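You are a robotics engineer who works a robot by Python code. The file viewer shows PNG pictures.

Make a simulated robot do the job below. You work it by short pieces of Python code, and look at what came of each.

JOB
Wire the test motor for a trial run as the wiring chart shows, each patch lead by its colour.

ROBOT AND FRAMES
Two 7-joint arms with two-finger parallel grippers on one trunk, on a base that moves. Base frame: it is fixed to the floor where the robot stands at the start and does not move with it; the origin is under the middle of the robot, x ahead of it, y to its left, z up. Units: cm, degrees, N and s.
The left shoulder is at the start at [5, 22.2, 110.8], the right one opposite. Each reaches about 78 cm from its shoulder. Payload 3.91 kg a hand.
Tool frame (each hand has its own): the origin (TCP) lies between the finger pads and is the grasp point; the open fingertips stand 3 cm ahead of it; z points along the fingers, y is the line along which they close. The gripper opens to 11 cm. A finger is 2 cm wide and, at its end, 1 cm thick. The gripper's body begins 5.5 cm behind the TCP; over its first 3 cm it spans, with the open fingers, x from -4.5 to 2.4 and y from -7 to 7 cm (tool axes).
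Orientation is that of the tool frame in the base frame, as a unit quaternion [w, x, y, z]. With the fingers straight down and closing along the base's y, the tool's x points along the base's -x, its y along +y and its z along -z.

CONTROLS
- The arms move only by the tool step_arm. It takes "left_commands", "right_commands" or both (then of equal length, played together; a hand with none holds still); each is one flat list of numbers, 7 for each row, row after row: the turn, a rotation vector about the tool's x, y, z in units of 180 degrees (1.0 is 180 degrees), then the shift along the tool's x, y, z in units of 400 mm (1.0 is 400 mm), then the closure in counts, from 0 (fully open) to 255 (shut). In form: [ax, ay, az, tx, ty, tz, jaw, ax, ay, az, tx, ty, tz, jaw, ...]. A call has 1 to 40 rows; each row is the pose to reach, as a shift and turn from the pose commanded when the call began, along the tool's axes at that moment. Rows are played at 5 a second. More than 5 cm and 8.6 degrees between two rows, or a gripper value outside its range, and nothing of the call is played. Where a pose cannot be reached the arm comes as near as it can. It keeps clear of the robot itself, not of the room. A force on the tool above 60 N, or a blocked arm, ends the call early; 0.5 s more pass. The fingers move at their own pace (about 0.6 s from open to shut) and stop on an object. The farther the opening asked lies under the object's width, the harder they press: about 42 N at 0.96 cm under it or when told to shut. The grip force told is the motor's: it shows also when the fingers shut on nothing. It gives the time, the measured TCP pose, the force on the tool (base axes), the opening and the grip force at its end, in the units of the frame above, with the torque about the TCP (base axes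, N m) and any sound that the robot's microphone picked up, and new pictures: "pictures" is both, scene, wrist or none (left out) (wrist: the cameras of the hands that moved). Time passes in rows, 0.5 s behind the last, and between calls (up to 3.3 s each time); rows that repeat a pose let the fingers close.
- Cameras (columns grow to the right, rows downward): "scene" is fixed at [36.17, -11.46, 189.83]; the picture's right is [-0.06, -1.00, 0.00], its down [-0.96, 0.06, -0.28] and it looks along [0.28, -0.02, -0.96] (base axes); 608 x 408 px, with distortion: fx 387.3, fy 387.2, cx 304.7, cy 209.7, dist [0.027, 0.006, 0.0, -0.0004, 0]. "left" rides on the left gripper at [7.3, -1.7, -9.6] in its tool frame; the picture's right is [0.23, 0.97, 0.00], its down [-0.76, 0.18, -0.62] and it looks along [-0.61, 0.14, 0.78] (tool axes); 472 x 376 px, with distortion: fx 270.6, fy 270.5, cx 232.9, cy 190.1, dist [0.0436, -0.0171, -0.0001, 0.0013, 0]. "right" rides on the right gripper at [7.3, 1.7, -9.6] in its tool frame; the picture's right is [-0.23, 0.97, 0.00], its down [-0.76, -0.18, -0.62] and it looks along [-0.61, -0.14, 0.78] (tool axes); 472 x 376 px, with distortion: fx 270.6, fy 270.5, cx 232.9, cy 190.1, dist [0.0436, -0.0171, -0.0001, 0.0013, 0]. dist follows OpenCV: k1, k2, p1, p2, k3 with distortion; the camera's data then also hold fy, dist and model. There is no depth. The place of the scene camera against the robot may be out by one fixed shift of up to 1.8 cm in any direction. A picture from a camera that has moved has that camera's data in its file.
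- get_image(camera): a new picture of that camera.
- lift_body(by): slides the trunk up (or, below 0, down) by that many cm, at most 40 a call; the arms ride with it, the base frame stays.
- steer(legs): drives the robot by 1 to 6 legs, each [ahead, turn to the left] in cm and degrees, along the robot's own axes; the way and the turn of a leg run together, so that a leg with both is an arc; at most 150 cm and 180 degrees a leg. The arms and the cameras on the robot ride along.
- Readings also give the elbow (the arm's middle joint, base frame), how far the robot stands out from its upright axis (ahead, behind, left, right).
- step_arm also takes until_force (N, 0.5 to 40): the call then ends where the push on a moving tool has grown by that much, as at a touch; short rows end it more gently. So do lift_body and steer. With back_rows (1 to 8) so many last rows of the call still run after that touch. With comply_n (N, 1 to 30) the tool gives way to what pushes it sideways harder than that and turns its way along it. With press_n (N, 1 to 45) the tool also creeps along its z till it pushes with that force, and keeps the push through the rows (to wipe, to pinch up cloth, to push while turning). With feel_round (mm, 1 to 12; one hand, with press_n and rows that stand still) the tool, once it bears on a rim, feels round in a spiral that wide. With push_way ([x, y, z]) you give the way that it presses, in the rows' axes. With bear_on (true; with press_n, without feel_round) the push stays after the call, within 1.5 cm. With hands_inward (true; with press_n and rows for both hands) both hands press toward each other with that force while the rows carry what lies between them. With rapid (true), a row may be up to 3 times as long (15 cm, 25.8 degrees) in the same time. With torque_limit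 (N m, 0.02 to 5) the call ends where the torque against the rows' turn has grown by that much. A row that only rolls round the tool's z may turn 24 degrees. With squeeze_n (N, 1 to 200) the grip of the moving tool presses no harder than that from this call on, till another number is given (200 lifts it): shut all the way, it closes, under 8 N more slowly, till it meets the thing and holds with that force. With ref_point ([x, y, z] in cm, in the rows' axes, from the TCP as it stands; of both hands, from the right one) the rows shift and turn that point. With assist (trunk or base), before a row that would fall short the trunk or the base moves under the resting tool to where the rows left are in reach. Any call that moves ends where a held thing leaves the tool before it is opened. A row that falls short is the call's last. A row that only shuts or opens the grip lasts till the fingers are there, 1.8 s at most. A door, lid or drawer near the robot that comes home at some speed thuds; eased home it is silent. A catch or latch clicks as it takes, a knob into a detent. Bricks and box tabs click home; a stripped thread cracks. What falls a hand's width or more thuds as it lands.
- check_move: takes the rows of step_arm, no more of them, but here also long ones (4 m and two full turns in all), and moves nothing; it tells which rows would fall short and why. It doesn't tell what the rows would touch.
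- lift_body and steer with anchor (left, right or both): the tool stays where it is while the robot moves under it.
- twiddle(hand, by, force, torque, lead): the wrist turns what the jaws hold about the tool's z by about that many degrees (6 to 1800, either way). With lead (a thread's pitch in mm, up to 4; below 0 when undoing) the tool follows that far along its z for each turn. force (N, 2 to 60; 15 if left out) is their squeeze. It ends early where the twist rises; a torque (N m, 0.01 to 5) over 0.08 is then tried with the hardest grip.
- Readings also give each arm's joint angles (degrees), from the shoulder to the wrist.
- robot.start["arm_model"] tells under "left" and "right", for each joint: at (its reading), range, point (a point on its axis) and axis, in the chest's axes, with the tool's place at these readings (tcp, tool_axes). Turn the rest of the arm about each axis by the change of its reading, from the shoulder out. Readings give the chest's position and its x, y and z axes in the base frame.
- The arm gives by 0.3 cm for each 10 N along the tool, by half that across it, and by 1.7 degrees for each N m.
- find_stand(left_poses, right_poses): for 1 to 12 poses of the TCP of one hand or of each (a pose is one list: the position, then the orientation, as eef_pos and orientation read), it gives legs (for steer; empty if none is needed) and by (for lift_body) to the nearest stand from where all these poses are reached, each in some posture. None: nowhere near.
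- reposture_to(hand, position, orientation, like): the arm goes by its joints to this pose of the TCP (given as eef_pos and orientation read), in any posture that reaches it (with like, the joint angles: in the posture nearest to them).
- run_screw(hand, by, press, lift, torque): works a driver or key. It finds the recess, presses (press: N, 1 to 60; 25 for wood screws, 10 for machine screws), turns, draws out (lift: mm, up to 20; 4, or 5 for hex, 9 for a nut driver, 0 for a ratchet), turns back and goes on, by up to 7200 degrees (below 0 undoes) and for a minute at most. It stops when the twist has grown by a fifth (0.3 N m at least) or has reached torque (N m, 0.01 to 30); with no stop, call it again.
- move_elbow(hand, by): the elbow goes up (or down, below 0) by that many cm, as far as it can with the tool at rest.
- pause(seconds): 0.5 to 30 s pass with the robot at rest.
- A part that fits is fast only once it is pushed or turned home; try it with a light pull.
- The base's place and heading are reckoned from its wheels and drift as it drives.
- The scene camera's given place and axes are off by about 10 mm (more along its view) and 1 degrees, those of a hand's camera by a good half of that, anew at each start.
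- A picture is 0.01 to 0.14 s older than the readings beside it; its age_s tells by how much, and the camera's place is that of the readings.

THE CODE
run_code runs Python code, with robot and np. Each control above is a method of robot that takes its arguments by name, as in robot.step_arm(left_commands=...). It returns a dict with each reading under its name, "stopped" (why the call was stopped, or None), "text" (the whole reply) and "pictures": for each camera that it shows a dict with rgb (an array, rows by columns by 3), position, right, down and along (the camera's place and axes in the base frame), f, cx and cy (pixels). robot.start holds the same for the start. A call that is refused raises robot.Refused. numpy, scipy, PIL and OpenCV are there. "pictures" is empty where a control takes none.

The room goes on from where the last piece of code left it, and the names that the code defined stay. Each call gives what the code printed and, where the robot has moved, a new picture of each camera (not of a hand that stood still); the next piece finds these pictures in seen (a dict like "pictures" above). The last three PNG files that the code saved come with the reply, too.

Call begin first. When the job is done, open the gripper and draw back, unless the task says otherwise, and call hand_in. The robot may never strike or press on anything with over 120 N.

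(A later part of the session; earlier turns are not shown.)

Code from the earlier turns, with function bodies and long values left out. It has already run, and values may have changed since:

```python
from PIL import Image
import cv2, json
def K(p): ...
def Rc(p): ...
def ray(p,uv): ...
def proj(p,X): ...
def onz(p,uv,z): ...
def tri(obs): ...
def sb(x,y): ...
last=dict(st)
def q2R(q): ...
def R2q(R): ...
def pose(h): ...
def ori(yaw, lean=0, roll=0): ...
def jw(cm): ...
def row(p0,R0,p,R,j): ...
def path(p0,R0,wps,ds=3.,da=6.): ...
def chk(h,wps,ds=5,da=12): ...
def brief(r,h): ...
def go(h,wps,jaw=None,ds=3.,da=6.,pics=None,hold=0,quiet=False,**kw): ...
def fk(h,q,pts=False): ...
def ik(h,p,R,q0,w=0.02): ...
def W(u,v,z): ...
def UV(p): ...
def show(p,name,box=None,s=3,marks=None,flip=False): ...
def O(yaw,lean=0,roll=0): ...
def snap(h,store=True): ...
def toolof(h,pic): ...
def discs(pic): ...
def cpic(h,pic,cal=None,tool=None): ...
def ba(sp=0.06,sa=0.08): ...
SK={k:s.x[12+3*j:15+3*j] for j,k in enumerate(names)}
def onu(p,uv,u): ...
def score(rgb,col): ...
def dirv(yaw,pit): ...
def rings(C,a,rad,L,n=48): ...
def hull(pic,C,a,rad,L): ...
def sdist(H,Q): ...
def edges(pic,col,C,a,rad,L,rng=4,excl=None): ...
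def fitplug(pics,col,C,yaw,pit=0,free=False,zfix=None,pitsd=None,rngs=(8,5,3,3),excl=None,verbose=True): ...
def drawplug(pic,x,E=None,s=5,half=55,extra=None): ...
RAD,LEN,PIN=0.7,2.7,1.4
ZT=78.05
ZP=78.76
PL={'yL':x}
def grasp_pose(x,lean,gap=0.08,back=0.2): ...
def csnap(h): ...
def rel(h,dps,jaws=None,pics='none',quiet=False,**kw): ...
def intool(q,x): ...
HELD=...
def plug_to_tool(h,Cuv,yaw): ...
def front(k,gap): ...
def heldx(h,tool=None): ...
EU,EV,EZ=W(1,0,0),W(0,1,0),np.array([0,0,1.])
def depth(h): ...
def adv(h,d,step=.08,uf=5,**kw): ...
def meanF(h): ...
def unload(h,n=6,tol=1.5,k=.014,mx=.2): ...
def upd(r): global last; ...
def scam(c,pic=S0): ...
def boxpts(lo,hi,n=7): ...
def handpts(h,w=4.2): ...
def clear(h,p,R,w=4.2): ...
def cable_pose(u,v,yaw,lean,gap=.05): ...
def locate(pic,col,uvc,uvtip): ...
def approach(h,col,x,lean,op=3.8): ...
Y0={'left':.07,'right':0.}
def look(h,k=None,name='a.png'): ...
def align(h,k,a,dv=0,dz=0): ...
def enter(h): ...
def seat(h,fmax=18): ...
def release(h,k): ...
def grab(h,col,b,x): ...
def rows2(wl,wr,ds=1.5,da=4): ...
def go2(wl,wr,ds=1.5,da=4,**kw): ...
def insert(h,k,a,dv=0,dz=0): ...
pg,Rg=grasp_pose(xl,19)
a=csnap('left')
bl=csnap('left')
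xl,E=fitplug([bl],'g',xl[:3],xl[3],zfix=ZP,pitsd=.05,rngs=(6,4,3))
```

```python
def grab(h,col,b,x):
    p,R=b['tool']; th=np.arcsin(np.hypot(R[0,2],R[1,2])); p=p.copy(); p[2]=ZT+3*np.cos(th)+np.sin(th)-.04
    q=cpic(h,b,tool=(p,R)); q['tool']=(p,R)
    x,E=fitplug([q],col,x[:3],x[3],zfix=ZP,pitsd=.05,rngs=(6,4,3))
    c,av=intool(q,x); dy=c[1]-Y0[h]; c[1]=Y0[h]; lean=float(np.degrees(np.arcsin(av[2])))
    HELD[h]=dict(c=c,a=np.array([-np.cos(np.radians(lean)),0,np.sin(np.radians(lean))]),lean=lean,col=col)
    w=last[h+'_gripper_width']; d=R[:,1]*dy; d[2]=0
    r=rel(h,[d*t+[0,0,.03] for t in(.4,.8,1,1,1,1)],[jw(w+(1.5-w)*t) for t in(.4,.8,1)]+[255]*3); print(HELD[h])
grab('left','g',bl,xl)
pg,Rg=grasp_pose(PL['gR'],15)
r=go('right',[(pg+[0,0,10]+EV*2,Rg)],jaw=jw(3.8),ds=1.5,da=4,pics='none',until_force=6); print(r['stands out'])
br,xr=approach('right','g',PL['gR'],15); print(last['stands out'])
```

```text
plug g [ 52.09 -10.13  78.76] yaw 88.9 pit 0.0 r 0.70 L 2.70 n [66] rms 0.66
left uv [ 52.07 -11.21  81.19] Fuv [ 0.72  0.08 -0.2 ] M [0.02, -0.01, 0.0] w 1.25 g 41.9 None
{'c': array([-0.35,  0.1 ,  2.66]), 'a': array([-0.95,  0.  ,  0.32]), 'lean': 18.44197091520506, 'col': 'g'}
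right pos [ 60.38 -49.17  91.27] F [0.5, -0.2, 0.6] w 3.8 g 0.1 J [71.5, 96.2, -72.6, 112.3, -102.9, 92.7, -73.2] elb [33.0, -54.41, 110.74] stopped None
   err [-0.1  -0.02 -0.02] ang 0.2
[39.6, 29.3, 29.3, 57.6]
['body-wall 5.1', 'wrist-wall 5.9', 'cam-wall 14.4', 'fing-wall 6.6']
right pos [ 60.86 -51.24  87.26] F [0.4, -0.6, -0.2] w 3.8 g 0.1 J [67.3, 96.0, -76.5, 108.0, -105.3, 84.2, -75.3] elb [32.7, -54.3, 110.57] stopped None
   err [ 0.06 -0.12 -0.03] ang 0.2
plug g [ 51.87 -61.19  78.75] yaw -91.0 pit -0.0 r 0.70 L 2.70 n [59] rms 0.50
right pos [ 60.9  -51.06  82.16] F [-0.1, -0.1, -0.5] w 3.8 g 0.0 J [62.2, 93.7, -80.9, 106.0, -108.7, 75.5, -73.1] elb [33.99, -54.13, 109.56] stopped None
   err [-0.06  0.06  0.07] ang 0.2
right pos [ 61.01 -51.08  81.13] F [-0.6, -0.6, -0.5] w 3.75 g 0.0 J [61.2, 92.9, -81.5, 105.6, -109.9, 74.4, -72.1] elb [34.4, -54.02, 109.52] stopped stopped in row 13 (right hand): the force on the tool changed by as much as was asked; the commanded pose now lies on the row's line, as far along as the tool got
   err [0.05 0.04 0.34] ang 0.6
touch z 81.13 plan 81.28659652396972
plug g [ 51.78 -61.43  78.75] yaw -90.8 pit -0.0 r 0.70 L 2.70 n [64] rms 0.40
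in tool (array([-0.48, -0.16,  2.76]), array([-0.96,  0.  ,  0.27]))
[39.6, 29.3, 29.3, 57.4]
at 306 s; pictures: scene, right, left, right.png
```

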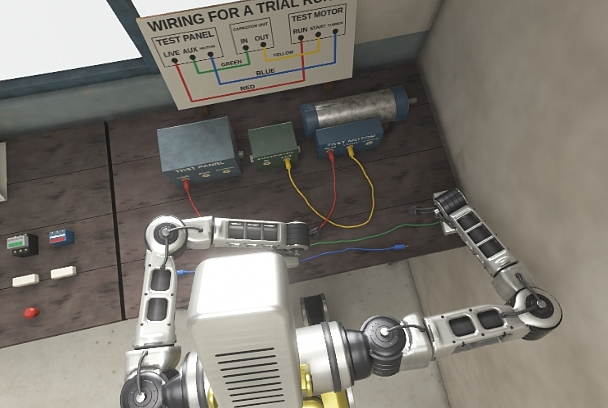

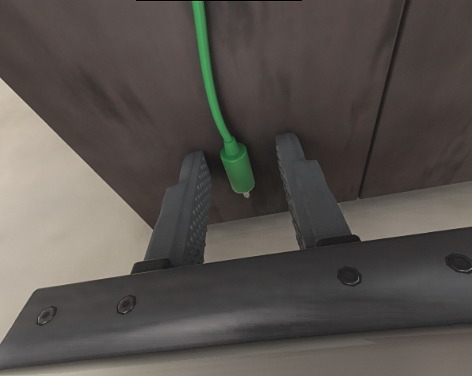

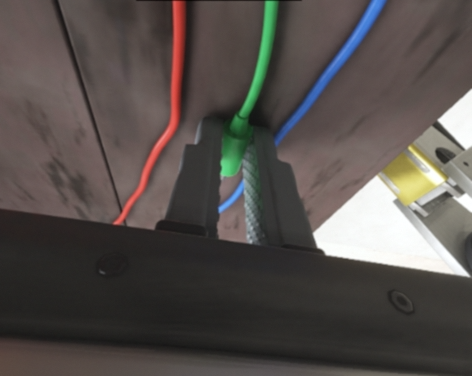

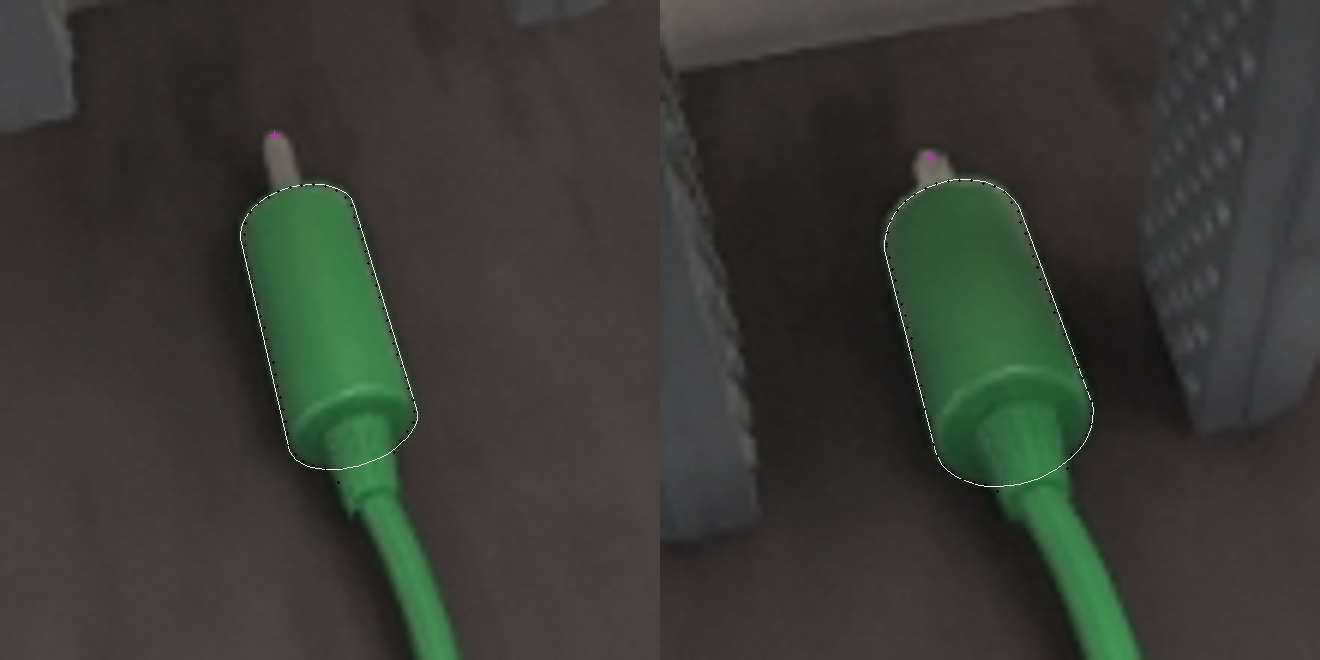

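```python
grab('right','g',br,xr)
r=go2([(52.3,-11,83,89),(56,-9,94,65)],[(52,-59.5,83,-90),(56,-51,95,-70)],until_force=8)
```

```text
plug g [ 51.8  -61.32  78.74] yaw -90.8 pit -0.0 r 0.69 L 2.70 n [64] rms 0.59
right uv [ 51.73 -60.18  81.11] Fuv [ 0.67  0.4  -1.7 ] M [0.03, 0.01, -0.02] w 1.26 g 41.9 None
{'c': array([-0.4 ,  0.1 ,  2.63]), 'a': array([-0.96,  0.  ,  0.27]), 'lean': 15.472504423027342, 'col': 'g'}
every row is in reach
left pos [56.54 -1.1  96.49] F [-0.2, 1.0, 0.5] w 1.25 g 42.4 J [106.7, 0.5, -95.9, 98.7, -79.7, 99.8, -17.4] elb [51.95, 21.46, 117.86] stopped None
right pos [ 62.71 -40.55  97.57] F [-0.3, 0.0, -0.6] w 1.26 g 41.7 J [74.9, 85.2, -61.0, 118.6, -99.9, 105.6, -81.7] elb [38.0, -53.19, 109.36] stopped None
[41.1, 29.3, 29.3, 58.0]
at 316 s; pictures: scene, right, left
```

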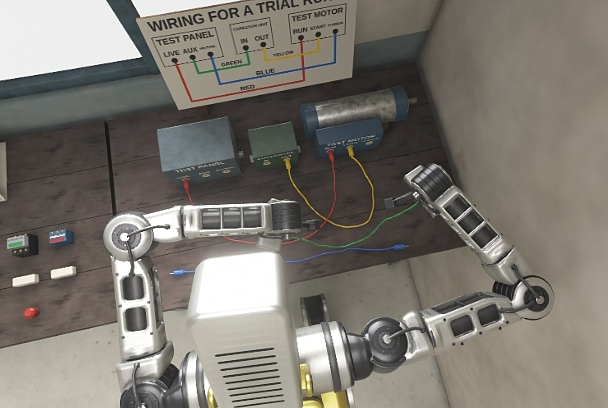

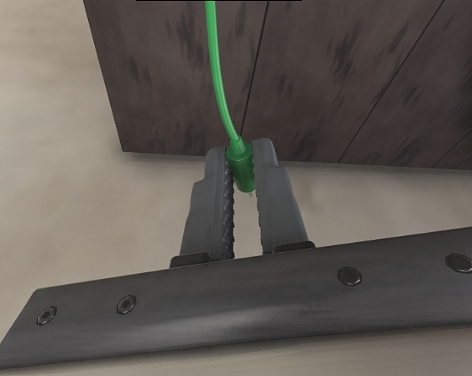

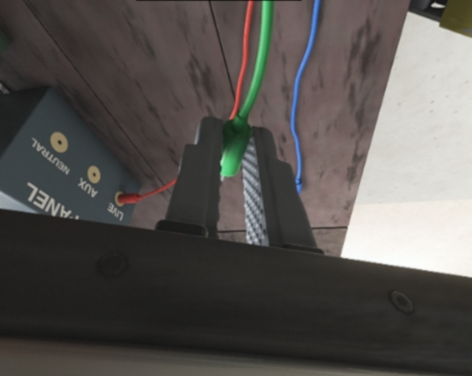

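```python
r=go2([(66,3,95,25)],[(66,-28,96,-30)],until_force=8)
if r and not r['stopped']:
    r=go2([(70,4.6,91,5),(*front('AUX',3),0)],[(70,-19,93,-8),(71,-18,89,0)],until_force=8)
if r and not r['stopped']:
    r=go('left',[plug_to_tool('left',front('AUX',.8),0)],ds=.5,pics='none',hold=1,until_force=5)
    a=look('left','AUX')
```

```text
every row is in reach
left pos [63.7  12.97 97.16] F [0.9, 1.0, 0.9] w 1.25 g 41.7 J [107.4, 29.8, -98.3, 109.4, -93.2, 90.5, -75.0] elb [47.22, 35.77, 117.2] stopped None
right pos [ 69.   -16.78  98.42] F [0.2, -0.6, 1.1] w 1.26 g 42.3 J [92.0, 45.7, -78.0, 110.8, -99.6, 102.7, -88.7] elb [54.35, -41.36, 110.56] stopped None
[48.3, 29.3, 41.3, 48.6]
every row is in reach
left pos [69.9  15.98 85.54] F [0.2, 0.1, -0.8] w 1.25 g 42.0 J [92.9, 33.4, -104.6, 99.3, -108.0, 70.1, -107.5] elb [47.06, 37.52, 110.08] stopped None
right pos [71.8  -6.24 91.42] F [0.6, 0.1, -0.2] w 1.26 g 41.7 J [85.4, 31.0, -83.3, 99.0, -107.4, 88.7, -113.9] elb [58.03, -34.74, 107.47] stopped None
[52.8, 29.3, 43.6, 42.0]
left pos [72.07 16.51 85.37] F [-0.5, 0.0, -0.3] w 1.25 g 42.2 J [92.2, 31.5, -104.0, 92.9, -106.1, 69.3, -112.5] elb [47.68, 36.85, 109.85] stopped None
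   err [-0.01  0.09 -0.02] ang 0.2
plug at [75.09  4.67 82.94] [-0.01 -0.15] [78.52  4.64 82.98]
at 336 s; pictures: scene, right, left, a.png
```

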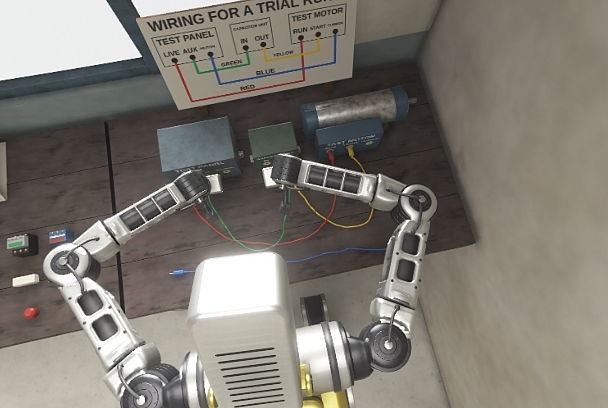

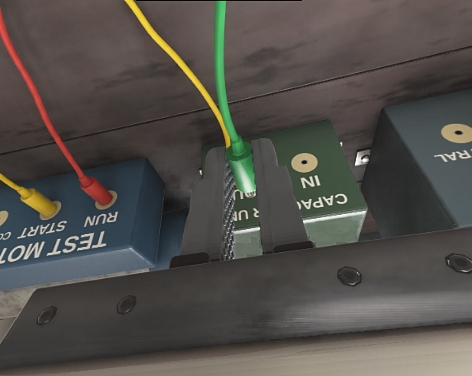

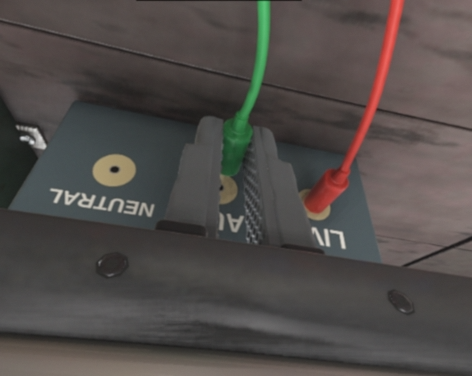

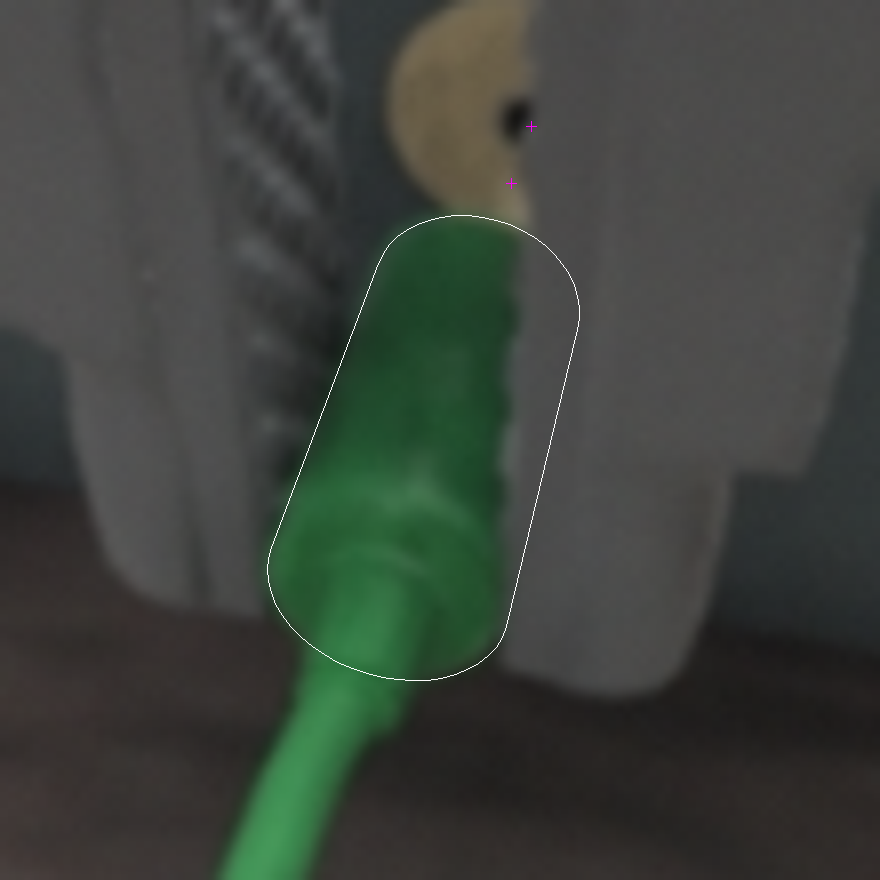

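```python
if insert('left','AUX',a,dv=-.04):
    r=go('left',[(W(72,4.6,95),O(0,19)),(W(62,14,97),O(20,19))],pics='none')
    r=go('right',[plug_to_tool('right',(71.5,-13.4,87),0),plug_to_tool('right',front('IN',2.5),0)],ds=1,pics='none',hold=1,until_force=5)
    r=go('right',[plug_to_tool('right',front('IN',.8),0)],ds=.5,pics='none',hold=1,until_force=5)
    a=look('right','IN')
```

```text
err [ 0.73 -0.1   0.04]
left uv [73.78  4.62 85.37] Fuv [ 0.89  0.46 -0.3 ] M [0.0, -0.01, -0.03] w 1.25 g 41.9 None
left uv [75.05  4.48 85.5 ] Fuv [ 0.34  0.25 -0.3 ] M [0.03, -0.04, 0.05] w 1.25 g 41.9 stopped in row 19 (left hand): the force on the tool changed by as much as was asked; the commanded pose now lies on the row's line, as far along as the tool got
   depth 0.46 []
left uv [75.29  4.51 85.51] Fuv [-4.26  0.6   0.8 ] M [0.0, 0.02, 0.05] w 1.25 g 41.9 None
   depth 0.69 [-4.27  1.1   0.86]
left uv [75.35  4.57 85.4 ] Fuv [-7.93  1.1   1.3 ] M [-0.02, 0.12, 0.05] w 1.25 g 42.2 None
   depth 0.74 [-8.35  0.81  1.34]
left uv [75.56  4.57 85.48] Fuv [-10.61   0.83   1.8 ] M [-0.02, 0.2, 0.06] w 1.25 g 42.1 None
   depth 0.93 [-10.78   1.37   1.58]
   >> ['heard: snap']
left uv [75.98  4.46 85.54] Fuv [-8.35  0.96  0.2 ] M [0.05, 0.17, 0.05] w 1.25 g 42.5 None
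   depth 1.37 [-9.05  0.87  1.16]
left uv [75.86  4.56 85.56] Fuv [-11.4    2.17   2.7 ] M [0.02, 0.19, 0.08] w 1.25 g 41.9 None
   depth 1.24 [-11.69   2.43   1.96]
left uv [75.88  4.56 85.58] Fuv [-16.99   1.47   2.9 ] M [-0.03, 0.27, 0.03] w 1.25 g 42.1 None
   depth 1.25 [-16.78   1.85   2.66]
left uv [75.89  4.57 85.6 ] Fuv [-21.6    1.11   1.2 ] M [-0.05, 0.35, 0.03] w 1.25 g 42.4 None
   depth 1.24 [-21.33   1.53   1.49]
seated True depth 1.24
left uv [75.88  4.58 85.59] Fuv [-15.95  -0.22   0.9 ] M [-0.02, 0.3, 0.04] w 1.25 g 41.8 None
left uv [75.86  4.58 85.57] Fuv [-7.89 -1.14 -2.4 ] M [-0.06, 0.2, 0.02] w 1.25 g 41.5 None
left uv [75.85  4.58 85.55] Fuv [-5.01 -1.51 -1.  ] M [-0.08, 0.12, -0.06] w 1.25 g 41.4 None
left uv [75.85  4.58 85.55] Fuv [-4.72 -0.95  0.2 ] M [-0.05, 0.13, -0.04] w 1.25 g 42.0 None
left uv [75.85  4.58 85.54] Fuv [-3.15 -1.31 -1.4 ] M [-0.04, 0.06, -0.02] w 1.25 g 42.2 None
left uv [75.83  4.59 85.53] Fuv [-0.34 -2.07 -1.5 ] M [-0.07, -0.01, -0.08] w 1.25 g 41.6 None
left uv [75.83  4.58 85.52] Fuv [ 0.36 -0.26  0.  ] M [-0.03, -0.04, -0.07] w 1.25 g 41.9 None
left uv [75.85  4.59 85.52] Fuv [-0.44 -0.23  0.5 ] M [-0.02, -0.01, -0.01] w 3.12 g 0.0 None
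left uv [74.54  4.43 88.99] Fuv [-0.43  0.48  1.4 ] M [-0.02, -0.01, 0.05] w 3.12 g 0.0 None
plug g [77.1   4.56 82.98] yaw -0.1 pit -0.0 r 0.70 L 2.70 n [61] rms 0.43
left pos [58.86 24.09 97.05] F [0.0, 0.2, -0.6] w 3.12 g 0.0 J [108.0, 56.2, -98.5, 125.3, -97.0, 89.1, -90.3] elb [37.49, 45.17, 114.93] stopped None
   err [-0.06  0.24  0.05] ang 0.4
right pos [73.24 -1.59 85.32] F [0.2, 0.8, -1.3] w 1.26 g 42.1 J [80.3, 21.2, -87.6, 88.0, -113.2, 82.4, -113.4] elb [58.79, -29.55, 104.81] stopped None
   err [-0.16  0.03 -0.11] ang 0.4
right pos [75.07 -1.36 85.58] F [0.0, -0.9, -0.6] w 1.26 g 42.1 J [80.6, 19.9, -87.1, 83.2, -112.3, 81.0, -117.2] elb [59.03, -28.77, 105.06] stopped None
   err [-0.01 -0.02  0.15] ang 0.5
plug at [ 74.97 -13.23  83.22] [0.29 0.11] [ 78.47 -13.38  83.  ]
at 369 s; pictures: scene, right, left, seated.png, a.png
```

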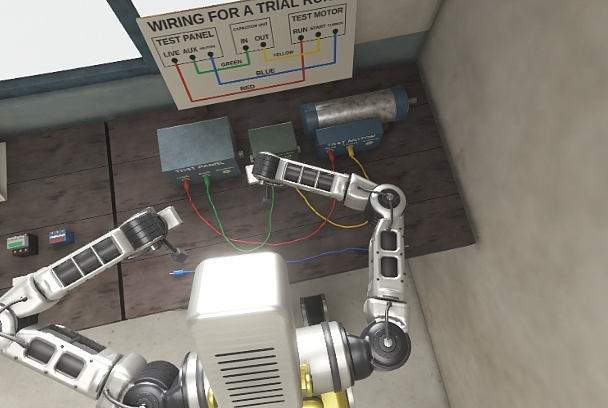

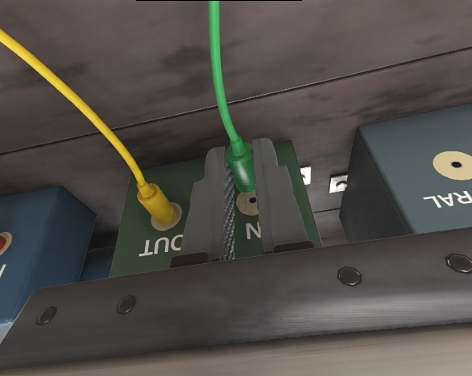

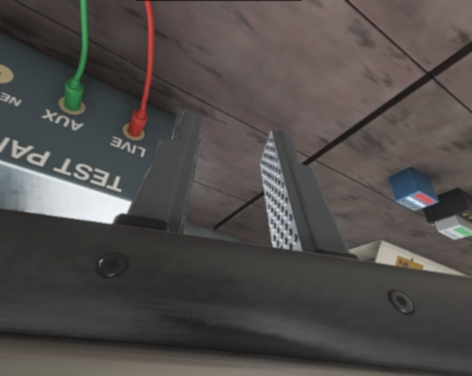

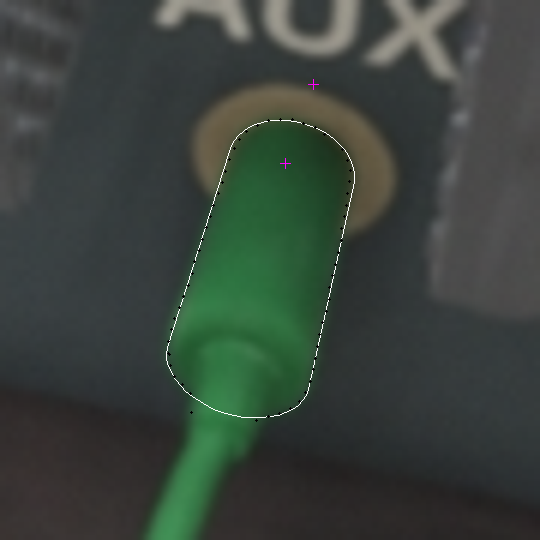

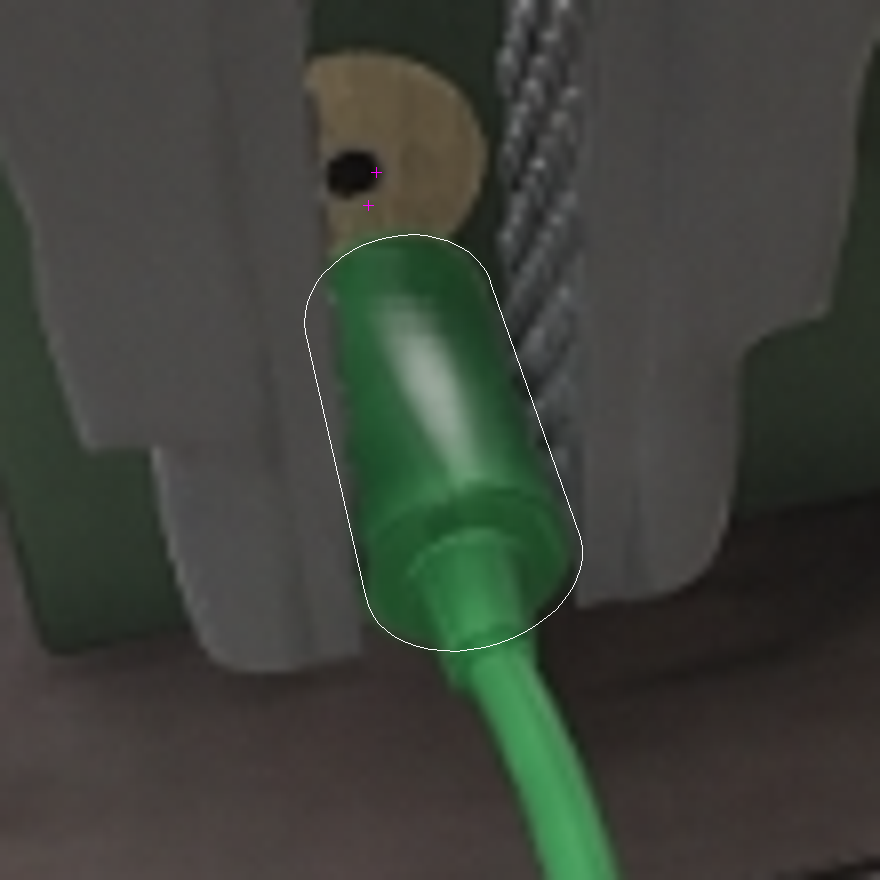

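```python
def seehole(a,k):
    c=proj(a,SK[k])[0]; g=cv2.GaussianBlur(a['rgb'].astype(float).mean(2),(0,0),.6)
    yy,xx=np.indices(g.shape); m=np.hypot(xx-c[0],yy-c[1])<7
    w=np.clip(g[m].min()+22-g,0,None)*m; uv=np.array([(w*xx).sum(),(w*yy).sum()])/w.sum()
    return onu(a,uv,UV(SK[k])[0]),uv-c
def align(h,k,a,dv=0,dz=0):
    xh=heldx(h,a['tool']); t1=UV(xh[:3]+dirv(xh[3],xh[4])*(LEN/2+PIN))
    hs,dp=seehole(a,k); e=hs-t1+[0,dv,dz]; print('hole',hs,dp,'err',e); e[0]=0
    assert np.abs(e).max()<.5
    rel(h,[W(*e)]*3)
if insert('right','IN',a):
    r=go('right',[(W(72,-13.4,94),O(0,15)),(W(60,-35,97),O(-45,12))],pics='none')
    r=go('right',[(W(47.5,-44,91),O(-90,12))],jaw=jw(3.8),pics='none',hold=1,ds=2,da=5); print(r['stands out'])
    r=go('left',[(W(53,15.5,90),O(84,17))],jaw=jw(3.8),pics='none',hold=1)
```

```text
hole [ 78.47 -13.19  83.03] [ 2.87 -0.08] err [ 0.75  0.03 -0.19]
right uv [ 73.99 -13.54  85.41] Fuv [-0.31 -0.05 -0.9 ] M [-0.04, -0.02, -0.04] w 1.26 g 42.2 None
right uv [ 75.01 -13.44  85.27] Fuv [ 0.59 -0.1  -0.8 ] M [0.0, 0.0, -0.01] w 1.26 g 42.4 stopped in row 17 (right hand): the force on the tool changed by as much as was asked; the commanded pose now lies on the row's line, as far along as the tool got
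   depth 0.34 []
right uv [ 75.   -13.44  85.26] Fuv [ 0.07 -0.82  1.9 ] M [0.0, -0.08, -0.01] w 1.26 g 41.9 None
right uv [ 75.31 -13.58  85.43] Fuv [-2.71 -1.08  2.2 ] M [-0.02, -0.07, -0.06] w 1.26 g 42.3 None
   depth 0.64 []
right uv [ 75.38 -13.59  85.39] Fuv [-6.77 -1.12  3.8 ] M [-0.03, 0.02, -0.02] w 1.26 g 42.0 None
   depth 0.71 [-7.01 -0.78  3.49]
right uv [ 75.55 -13.46  85.5 ] Fuv [-11.36  -1.28   3.  ] M [-0.04, 0.15, -0.05] w 1.26 g 42.4 None
   depth 0.86 [-10.03  -1.33   3.37]
right uv [ 75.74 -13.5   85.51] Fuv [-8.45 -0.84  2.2 ] M [-0.07, 0.17, -0.05] w 1.26 g 42.0 None
   depth 1.05 [-9.29 -0.82  1.64]
   >> ['heard: snap']
right uv [ 75.95 -13.46  85.53] Fuv [-8.64 -1.42  0.8 ] M [-0.09, 0.18, -0.05] w 1.26 g 42.0 None
   depth 1.26 [-9.01 -1.24  1.73]
right uv [ 76.04 -13.58  85.6 ] Fuv [-15.65  -0.88   1.4 ] M [-0.1, 0.28, -0.07] w 1.26 g 42.3 None
   depth 1.33 [-14.61  -1.65   1.32]
right uv [ 76.05 -13.58  85.61] Fuv [-20.76  -1.15   2.9 ] M [-0.09, 0.3, -0.11] w 1.26 g 42.7 None
   depth 1.33 [-20.68  -1.8    2.39]
seated True depth 1.33
right uv [ 76.03 -13.59  85.6 ] Fuv [-13.93   0.97   0.6 ] M [-0.09, 0.26, -0.07] w 1.26 g 41.7 None
right uv [ 76.02 -13.58  85.58] Fuv [-7.17 -0.45 -1.  ] M [-0.05, 0.16, -0.04] w 1.26 g 42.1 None
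right uv [ 76.01 -13.59  85.58] Fuv [-4.36  1.83 -0.7 ] M [0.03, 0.18, 0.03] w 1.26 g 42.4 None
right uv [ 76.01 -13.59  85.57] Fuv [-2.7   2.06 -1.8 ] M [0.03, 0.15, 0.01] w 1.26 g 41.8 None
right uv [ 76.   -13.58  85.56] Fuv [-2.73  0.04 -1.6 ] M [0.02, 0.16, 0.04] w 1.26 g 42.1 None
right uv [ 76.   -13.58  85.56] Fuv [-3.62  0.19 -1.1 ] M [0.03, 0.11, -0.01] w 1.26 g 42.1 None
right uv [ 75.99 -13.58  85.55] Fuv [-0.3   1.27 -0.9 ] M [-0.01, 0.09, -0.05] w 1.26 g 42.1 None
right uv [ 76.01 -13.59  85.56] Fuv [-0.71  0.01 -0.1 ] M [0.01, 0.0, -0.01] w 3.16 g 0.1 None
right uv [ 74.43 -13.5   88.9 ] Fuv [-0.49 -0.53 -0.3 ] M [0.01, -0.03, 0.0] w 3.16 g 0.2 None
plug g [ 77.05 -13.3   83.  ] yaw -0.2 pit -0.0 r 0.70 L 2.70 n [55] rms 0.37
right pos [ 64.8  -24.77  97.05] F [0.3, 0.2, 0.7] w 3.16 g 0.0 J [89.0, 62.0, -76.1, 120.6, -95.7, 103.7, -79.9] elb [48.61, -47.46, 109.49] stopped None
   err [-0.07  0.06  0.05] ang 0.2
right pos [ 53.97 -35.61  90.99] F [0.1, 0.5, 0.2] w 3.77 g 0.0 J [79.0, 91.6, -78.8, 137.9, -98.0, 98.6, -45.6] elb [35.19, -54.11, 109.64] stopped None
   err [-0.03  0.12 -0.01] ang 0.3
[43.4, 29.3, 52.0, 58.3]
left pos [49.41 23.87 90.09] F [-0.6, 0.1, -0.3] w 3.74 g 0.1 J [99.7, 54.1, -103.4, 134.6, -94.3, 98.6, -14.8] elb [39.24, 44.59, 112.32] stopped None
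   err [-0.38 -0.    0.09] ang 0.2
at 403 s; pictures: scene, right, left, seated.png
```

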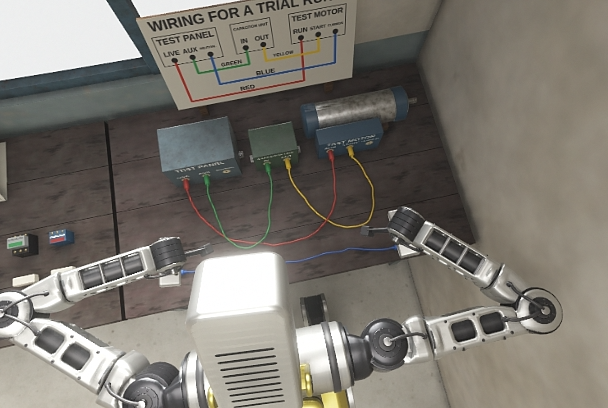

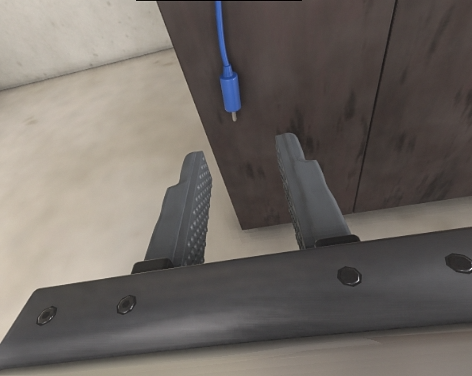

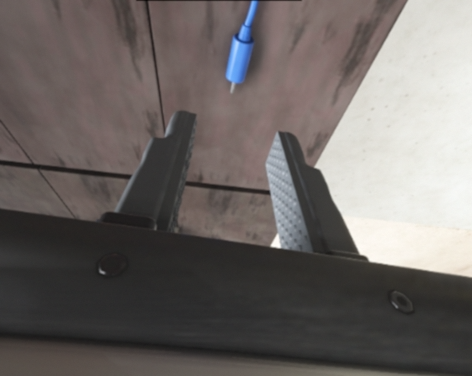

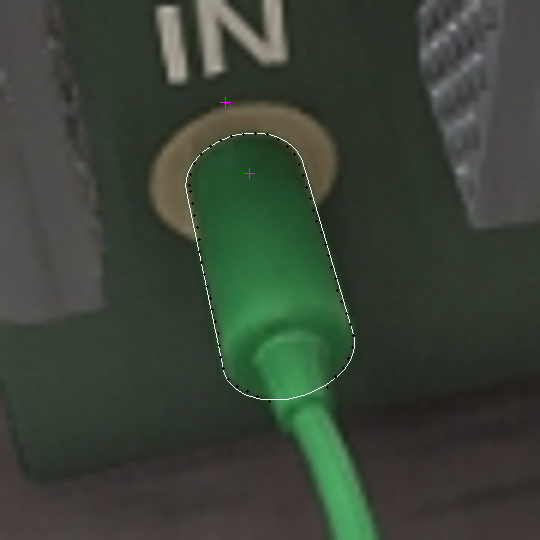

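```python
a=csnap('left'); xl=locate(a,'b',(239,61),(232,93))
a=csnap('right'); xr=locate(a,'b',(231,94),(235,121))
bl,xl=approach('left','b',xl,19)
br,xr=approach('right','b',xr,14,op=3.0); print(last['stands out'])
```

```text
plug b [52.95 17.07 78.77] yaw 84.1 pit 0.0 r 0.71 L 2.70 n [59] rms 0.48
plug b [ 47.12 -45.93  78.76] yaw -95.6 pit 0.0 r 0.70 L 2.70 n [49] rms 0.15
['body-panel 18.7', 'wrist-panel 20.7', 'cam-panel 22.2', 'fing-panel 22.3']
left pos [49.84 24.22 87.21] F [-0.3, -0.3, 1.3] w 3.74 g 0.0 J [95.9, 53.0, -106.5, 133.0, -99.9, 97.3, -14.5] elb [39.97, 44.46, 110.98] stopped None
   err [ 0.29 -0.13 -0.08] ang 0.4
plug b [52.82 17.12 78.77] yaw 84.2 pit 0.0 r 0.71 L 2.70 n [65] rms 0.51
left pos [49.3  24.5  82.15] F [-0.3, -0.1, -0.2] w 3.74 g 0.0 J [91.5, 51.9, -112.6, 131.8, -108.2, 91.9, -12.3] elb [40.48, 44.13, 108.83] stopped None
   err [-0.12  0.12  0.06] ang 0.3
left pos [49.38 24.32 81.2 ] F [0.5, 0.0, 0.7] w 3.74 g 0.0 J [90.0, 50.9, -113.2, 130.8, -109.8, 91.3, -11.5] elb [40.59, 43.89, 108.39] stopped stopped in row 13 (left hand): the force on the tool changed by as much as was asked; the commanded pose now lies on the row's line, as far along as the tool got
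   err [-0.04 -0.06  0.41] ang 0.3
touch z 81.2 plan 81.29212388125511
plug b [52.87 17.07 78.78] yaw 83.8 pit 0.0 r 0.70 L 2.70 n [72] rms 0.82
in tool (array([-0.24,  0.12,  2.64]), array([-0.94, -0.01,  0.33]))
['body-wall 19.7', 'wrist-wall 20.6', 'cam-mbox 25.9', 'fing-wall 21.7']
right pos [ 53.77 -37.03  87.3 ] F [-0.4, 0.4, 0.3] w 2.98 g 0.0 J [74.2, 92.2, -82.7, 136.9, -105.0, 94.4, -40.8] elb [34.87, -53.91, 108.88] stopped None
   err [-0.1  -0.15  0.02] ang 0.1
plug b [ 47.02 -45.82  78.76] yaw -95.6 pit -0.0 r 0.70 L 2.70 n [58] rms 0.16
right pos [ 53.92 -36.63  82.06] F [-0.3, -0.4, -0.3] w 2.98 g 0.0 J [67.2, 89.2, -87.9, 134.5, -113.9, 86.6, -37.4] elb [35.92, -53.84, 108.05] stopped None
   err [ 0.16  0.14 -0.02] ang 0.3
right pos [ 53.75 -36.83  81.14] F [-0.1, -0.1, -0.3] w 2.98 g 0.1 J [65.9, 88.9, -88.6, 133.8, -115.1, 85.3, -36.8] elb [36.35, -53.73, 108.11] stopped stopped in row 12 (right hand): the force on the tool changed by as much as was asked; the commanded pose now lies on the row's line, as far along as the tool got
   err [-0.01 -0.06  0.36] ang 0.4
touch z 81.14 plan 81.28280907442766
plug b [ 47.08 -45.86  78.74] yaw -95.5 pit -0.0 r 0.70 L 2.70 n [65] rms 0.29
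in tool (array([-0.28,  0.05,  2.59]), array([-0.97,  0.01,  0.24]))
[36.9, 29.3, 50.9, 58.2]
at 416 s; pictures: scene, right, left, left.png, right.png
```

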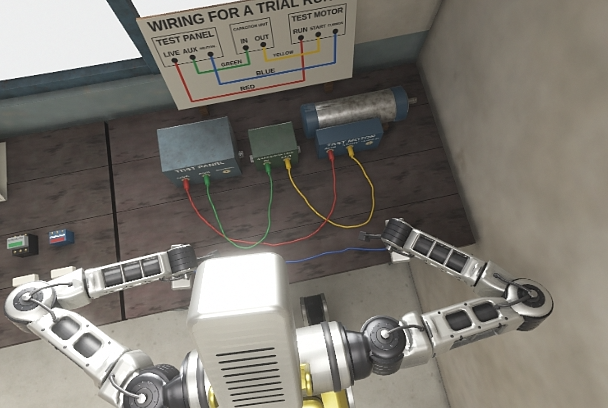

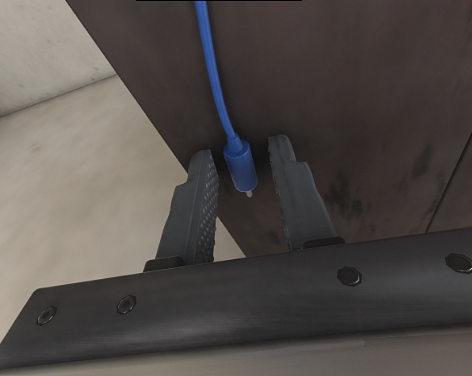

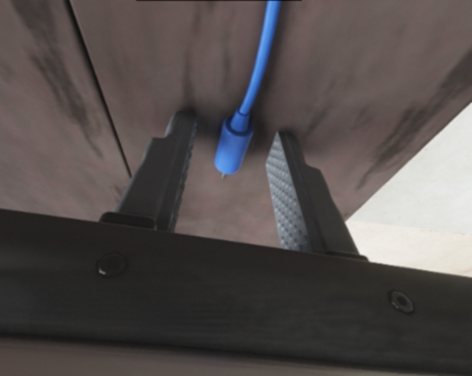

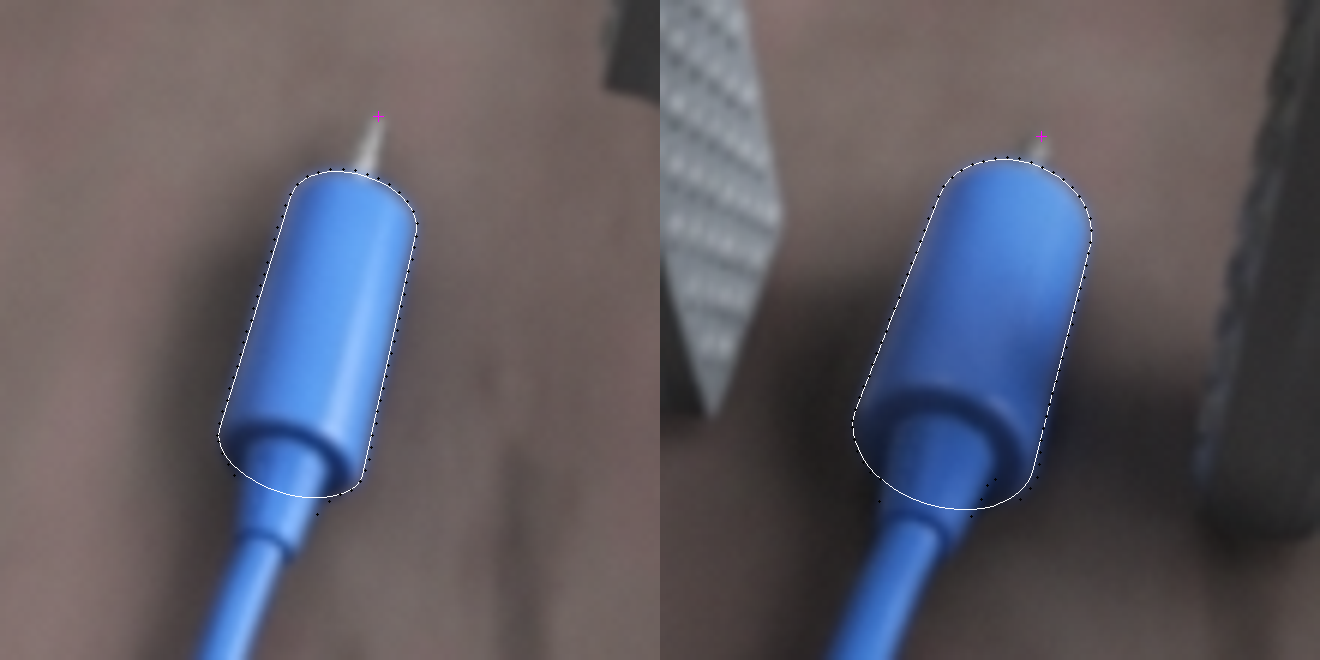

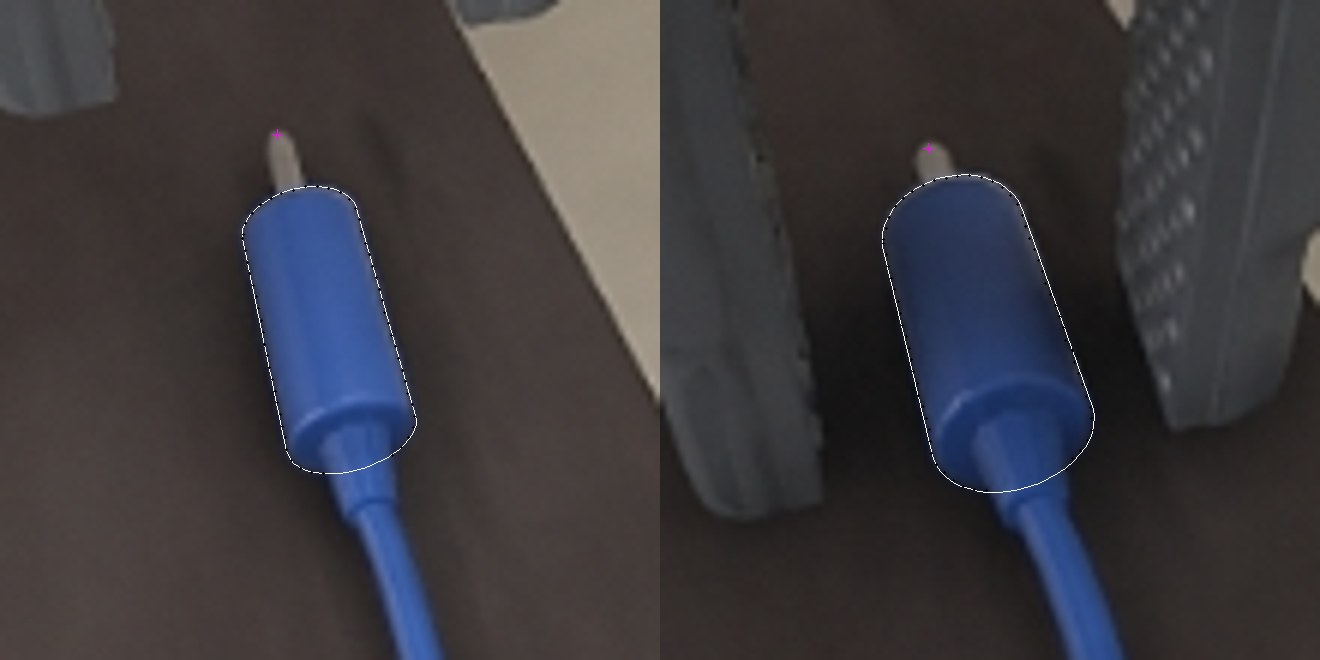

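```python
grab('left','b',bl,xl); grab('right','b',br,xr)
r=go2([(53.2,16,83,84),(57,11,95,62)],[(47.4,-44.8,83,-95),(54,-44,96,-70)],until_force=8)
if r and not r['stopped']:
    r=go2([(68,-1,96,15)],[(68,-44,96,-20)],until_force=8)
```

```text
plug b [52.87 17.06 78.77] yaw 83.8 pit 0.0 r 0.70 L 2.70 n [71] rms 0.74
left uv [52.67 16.02 81.2 ] Fuv [-0.63  0.51  1.3 ] M [-0.02, 0.01, -0.01] w 1.23 g 42.2 None
{'c': array([-0.23,  0.1 ,  2.62]), 'a': array([-0.94,  0.  ,  0.33]), 'lean': 19.170822457928494, 'col': 'b'}
plug b [ 47.08 -45.84  78.73] yaw -95.6 pit -0.0 r 0.69 L 2.70 n [65] rms 0.29
right uv [ 47.02 -45.12  81.14] Fuv [ 0.39 -0.06  0.7 ] M [0.0, -0.03, -0.02] w 1.26 g 42.3 None
{'c': array([-0.26,  0.1 ,  2.57]), 'a': array([-0.97,  0.  ,  0.24]), 'lean': 13.943863820404806, 'col': 'b'}
every row is in reach
left pos [54.33 19.02 97.34] F [0.3, -0.4, -0.6] w 1.23 g 41.8 J [111.6, 41.0, -99.3, 126.0, -84.4, 100.7, -34.0] elb [43.2, 40.61, 117.54] stopped None
right pos [ 59.81 -33.7   98.39] F [0.0, 0.0, 0.8] w 1.26 g 41.6 J [85.0, 78.9, -66.7, 127.4, -92.5, 111.3, -66.1] elb [41.07, -52.11, 108.99] stopped None
[40.6, 29.3, 46.5, 57.6]
every row is in reach
left pos [66.16  9.5  98.58] F [-0.1, 0.4, -0.6] w 1.23 g 42.4 J [107.2, 23.9, -96.0, 102.7, -93.8, 89.2, -85.3] elb [48.83, 33.37, 117.18] stopped None
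right pos [ 73.56 -32.51  98.53] F [0.1, -0.5, -0.1] w 1.26 g 41.6 J [86.6, 65.4, -70.6, 100.0, -99.9, 98.0, -129.0] elb [47.09, -48.85, 108.91] stopped None
[50.6, 29.3, 38.1, 55.1]
at 434 s; pictures: scene, right, left
```

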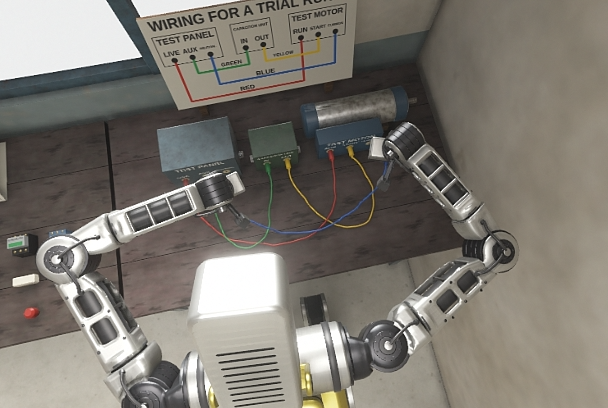

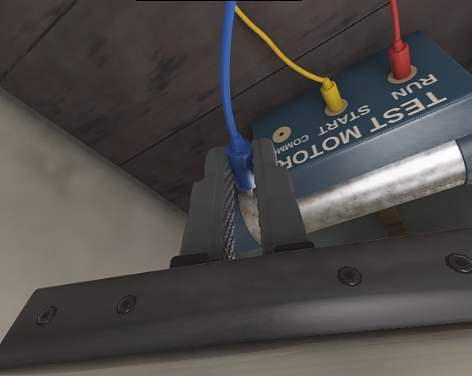

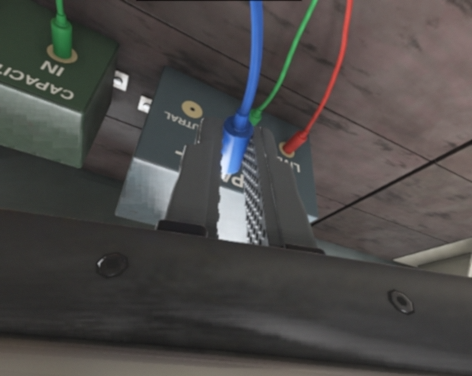

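```python
r=go2([(71.5,-1.4,90,3),(*front('NEU',2.5),0)],[(72,-44.3,92,-5),(*(front('COM',2.2)+[0,0,3]),0)],until_force=8)
if r and not r['stopped']:
    r=go('left',[plug_to_tool('left',front('NEU',.8),0)],ds=.5,pics='none',hold=1,until_force=5)
    a=look('left','NEU'); print(seehole(a,'NEU'))
```

```text
every row is in reach
left pos [71.74 10.2  85.2 ] F [0.2, 0.2, 0.2] w 1.23 g 41.9 J [92.2, 22.7, -103.7, 92.2, -107.3, 71.3, -104.7] elb [49.87, 32.87, 109.54] stopped None
right pos [ 78.77 -31.97  88.33] F [-1.0, 0.0, 0.3] w 1.26 g 42.2 J [75.9, 59.8, -74.2, 86.6, -103.1, 80.5, -155.8] elb [49.08, -47.0, 105.56] stopped None
[55.6, 29.3, 38.4, 53.4]
left pos [72.92 10.54 85.41] F [0.7, -0.2, 0.0] w 1.23 g 41.8 J [92.0, 21.8, -103.2, 88.7, -106.3, 70.9, -107.4] elb [50.27, 32.43, 109.26] stopped None
   err [-0.22  0.04  0.02] ang 0.3
plug at [74.73 -1.4  83.01] [-0.37 -0.17] [78.5  -1.37 82.99]
(array([78.5 , -1.27, 82.95]), array([ 1.76, -0.27]))
at 442 s; pictures: scene, right, left, a.png
```

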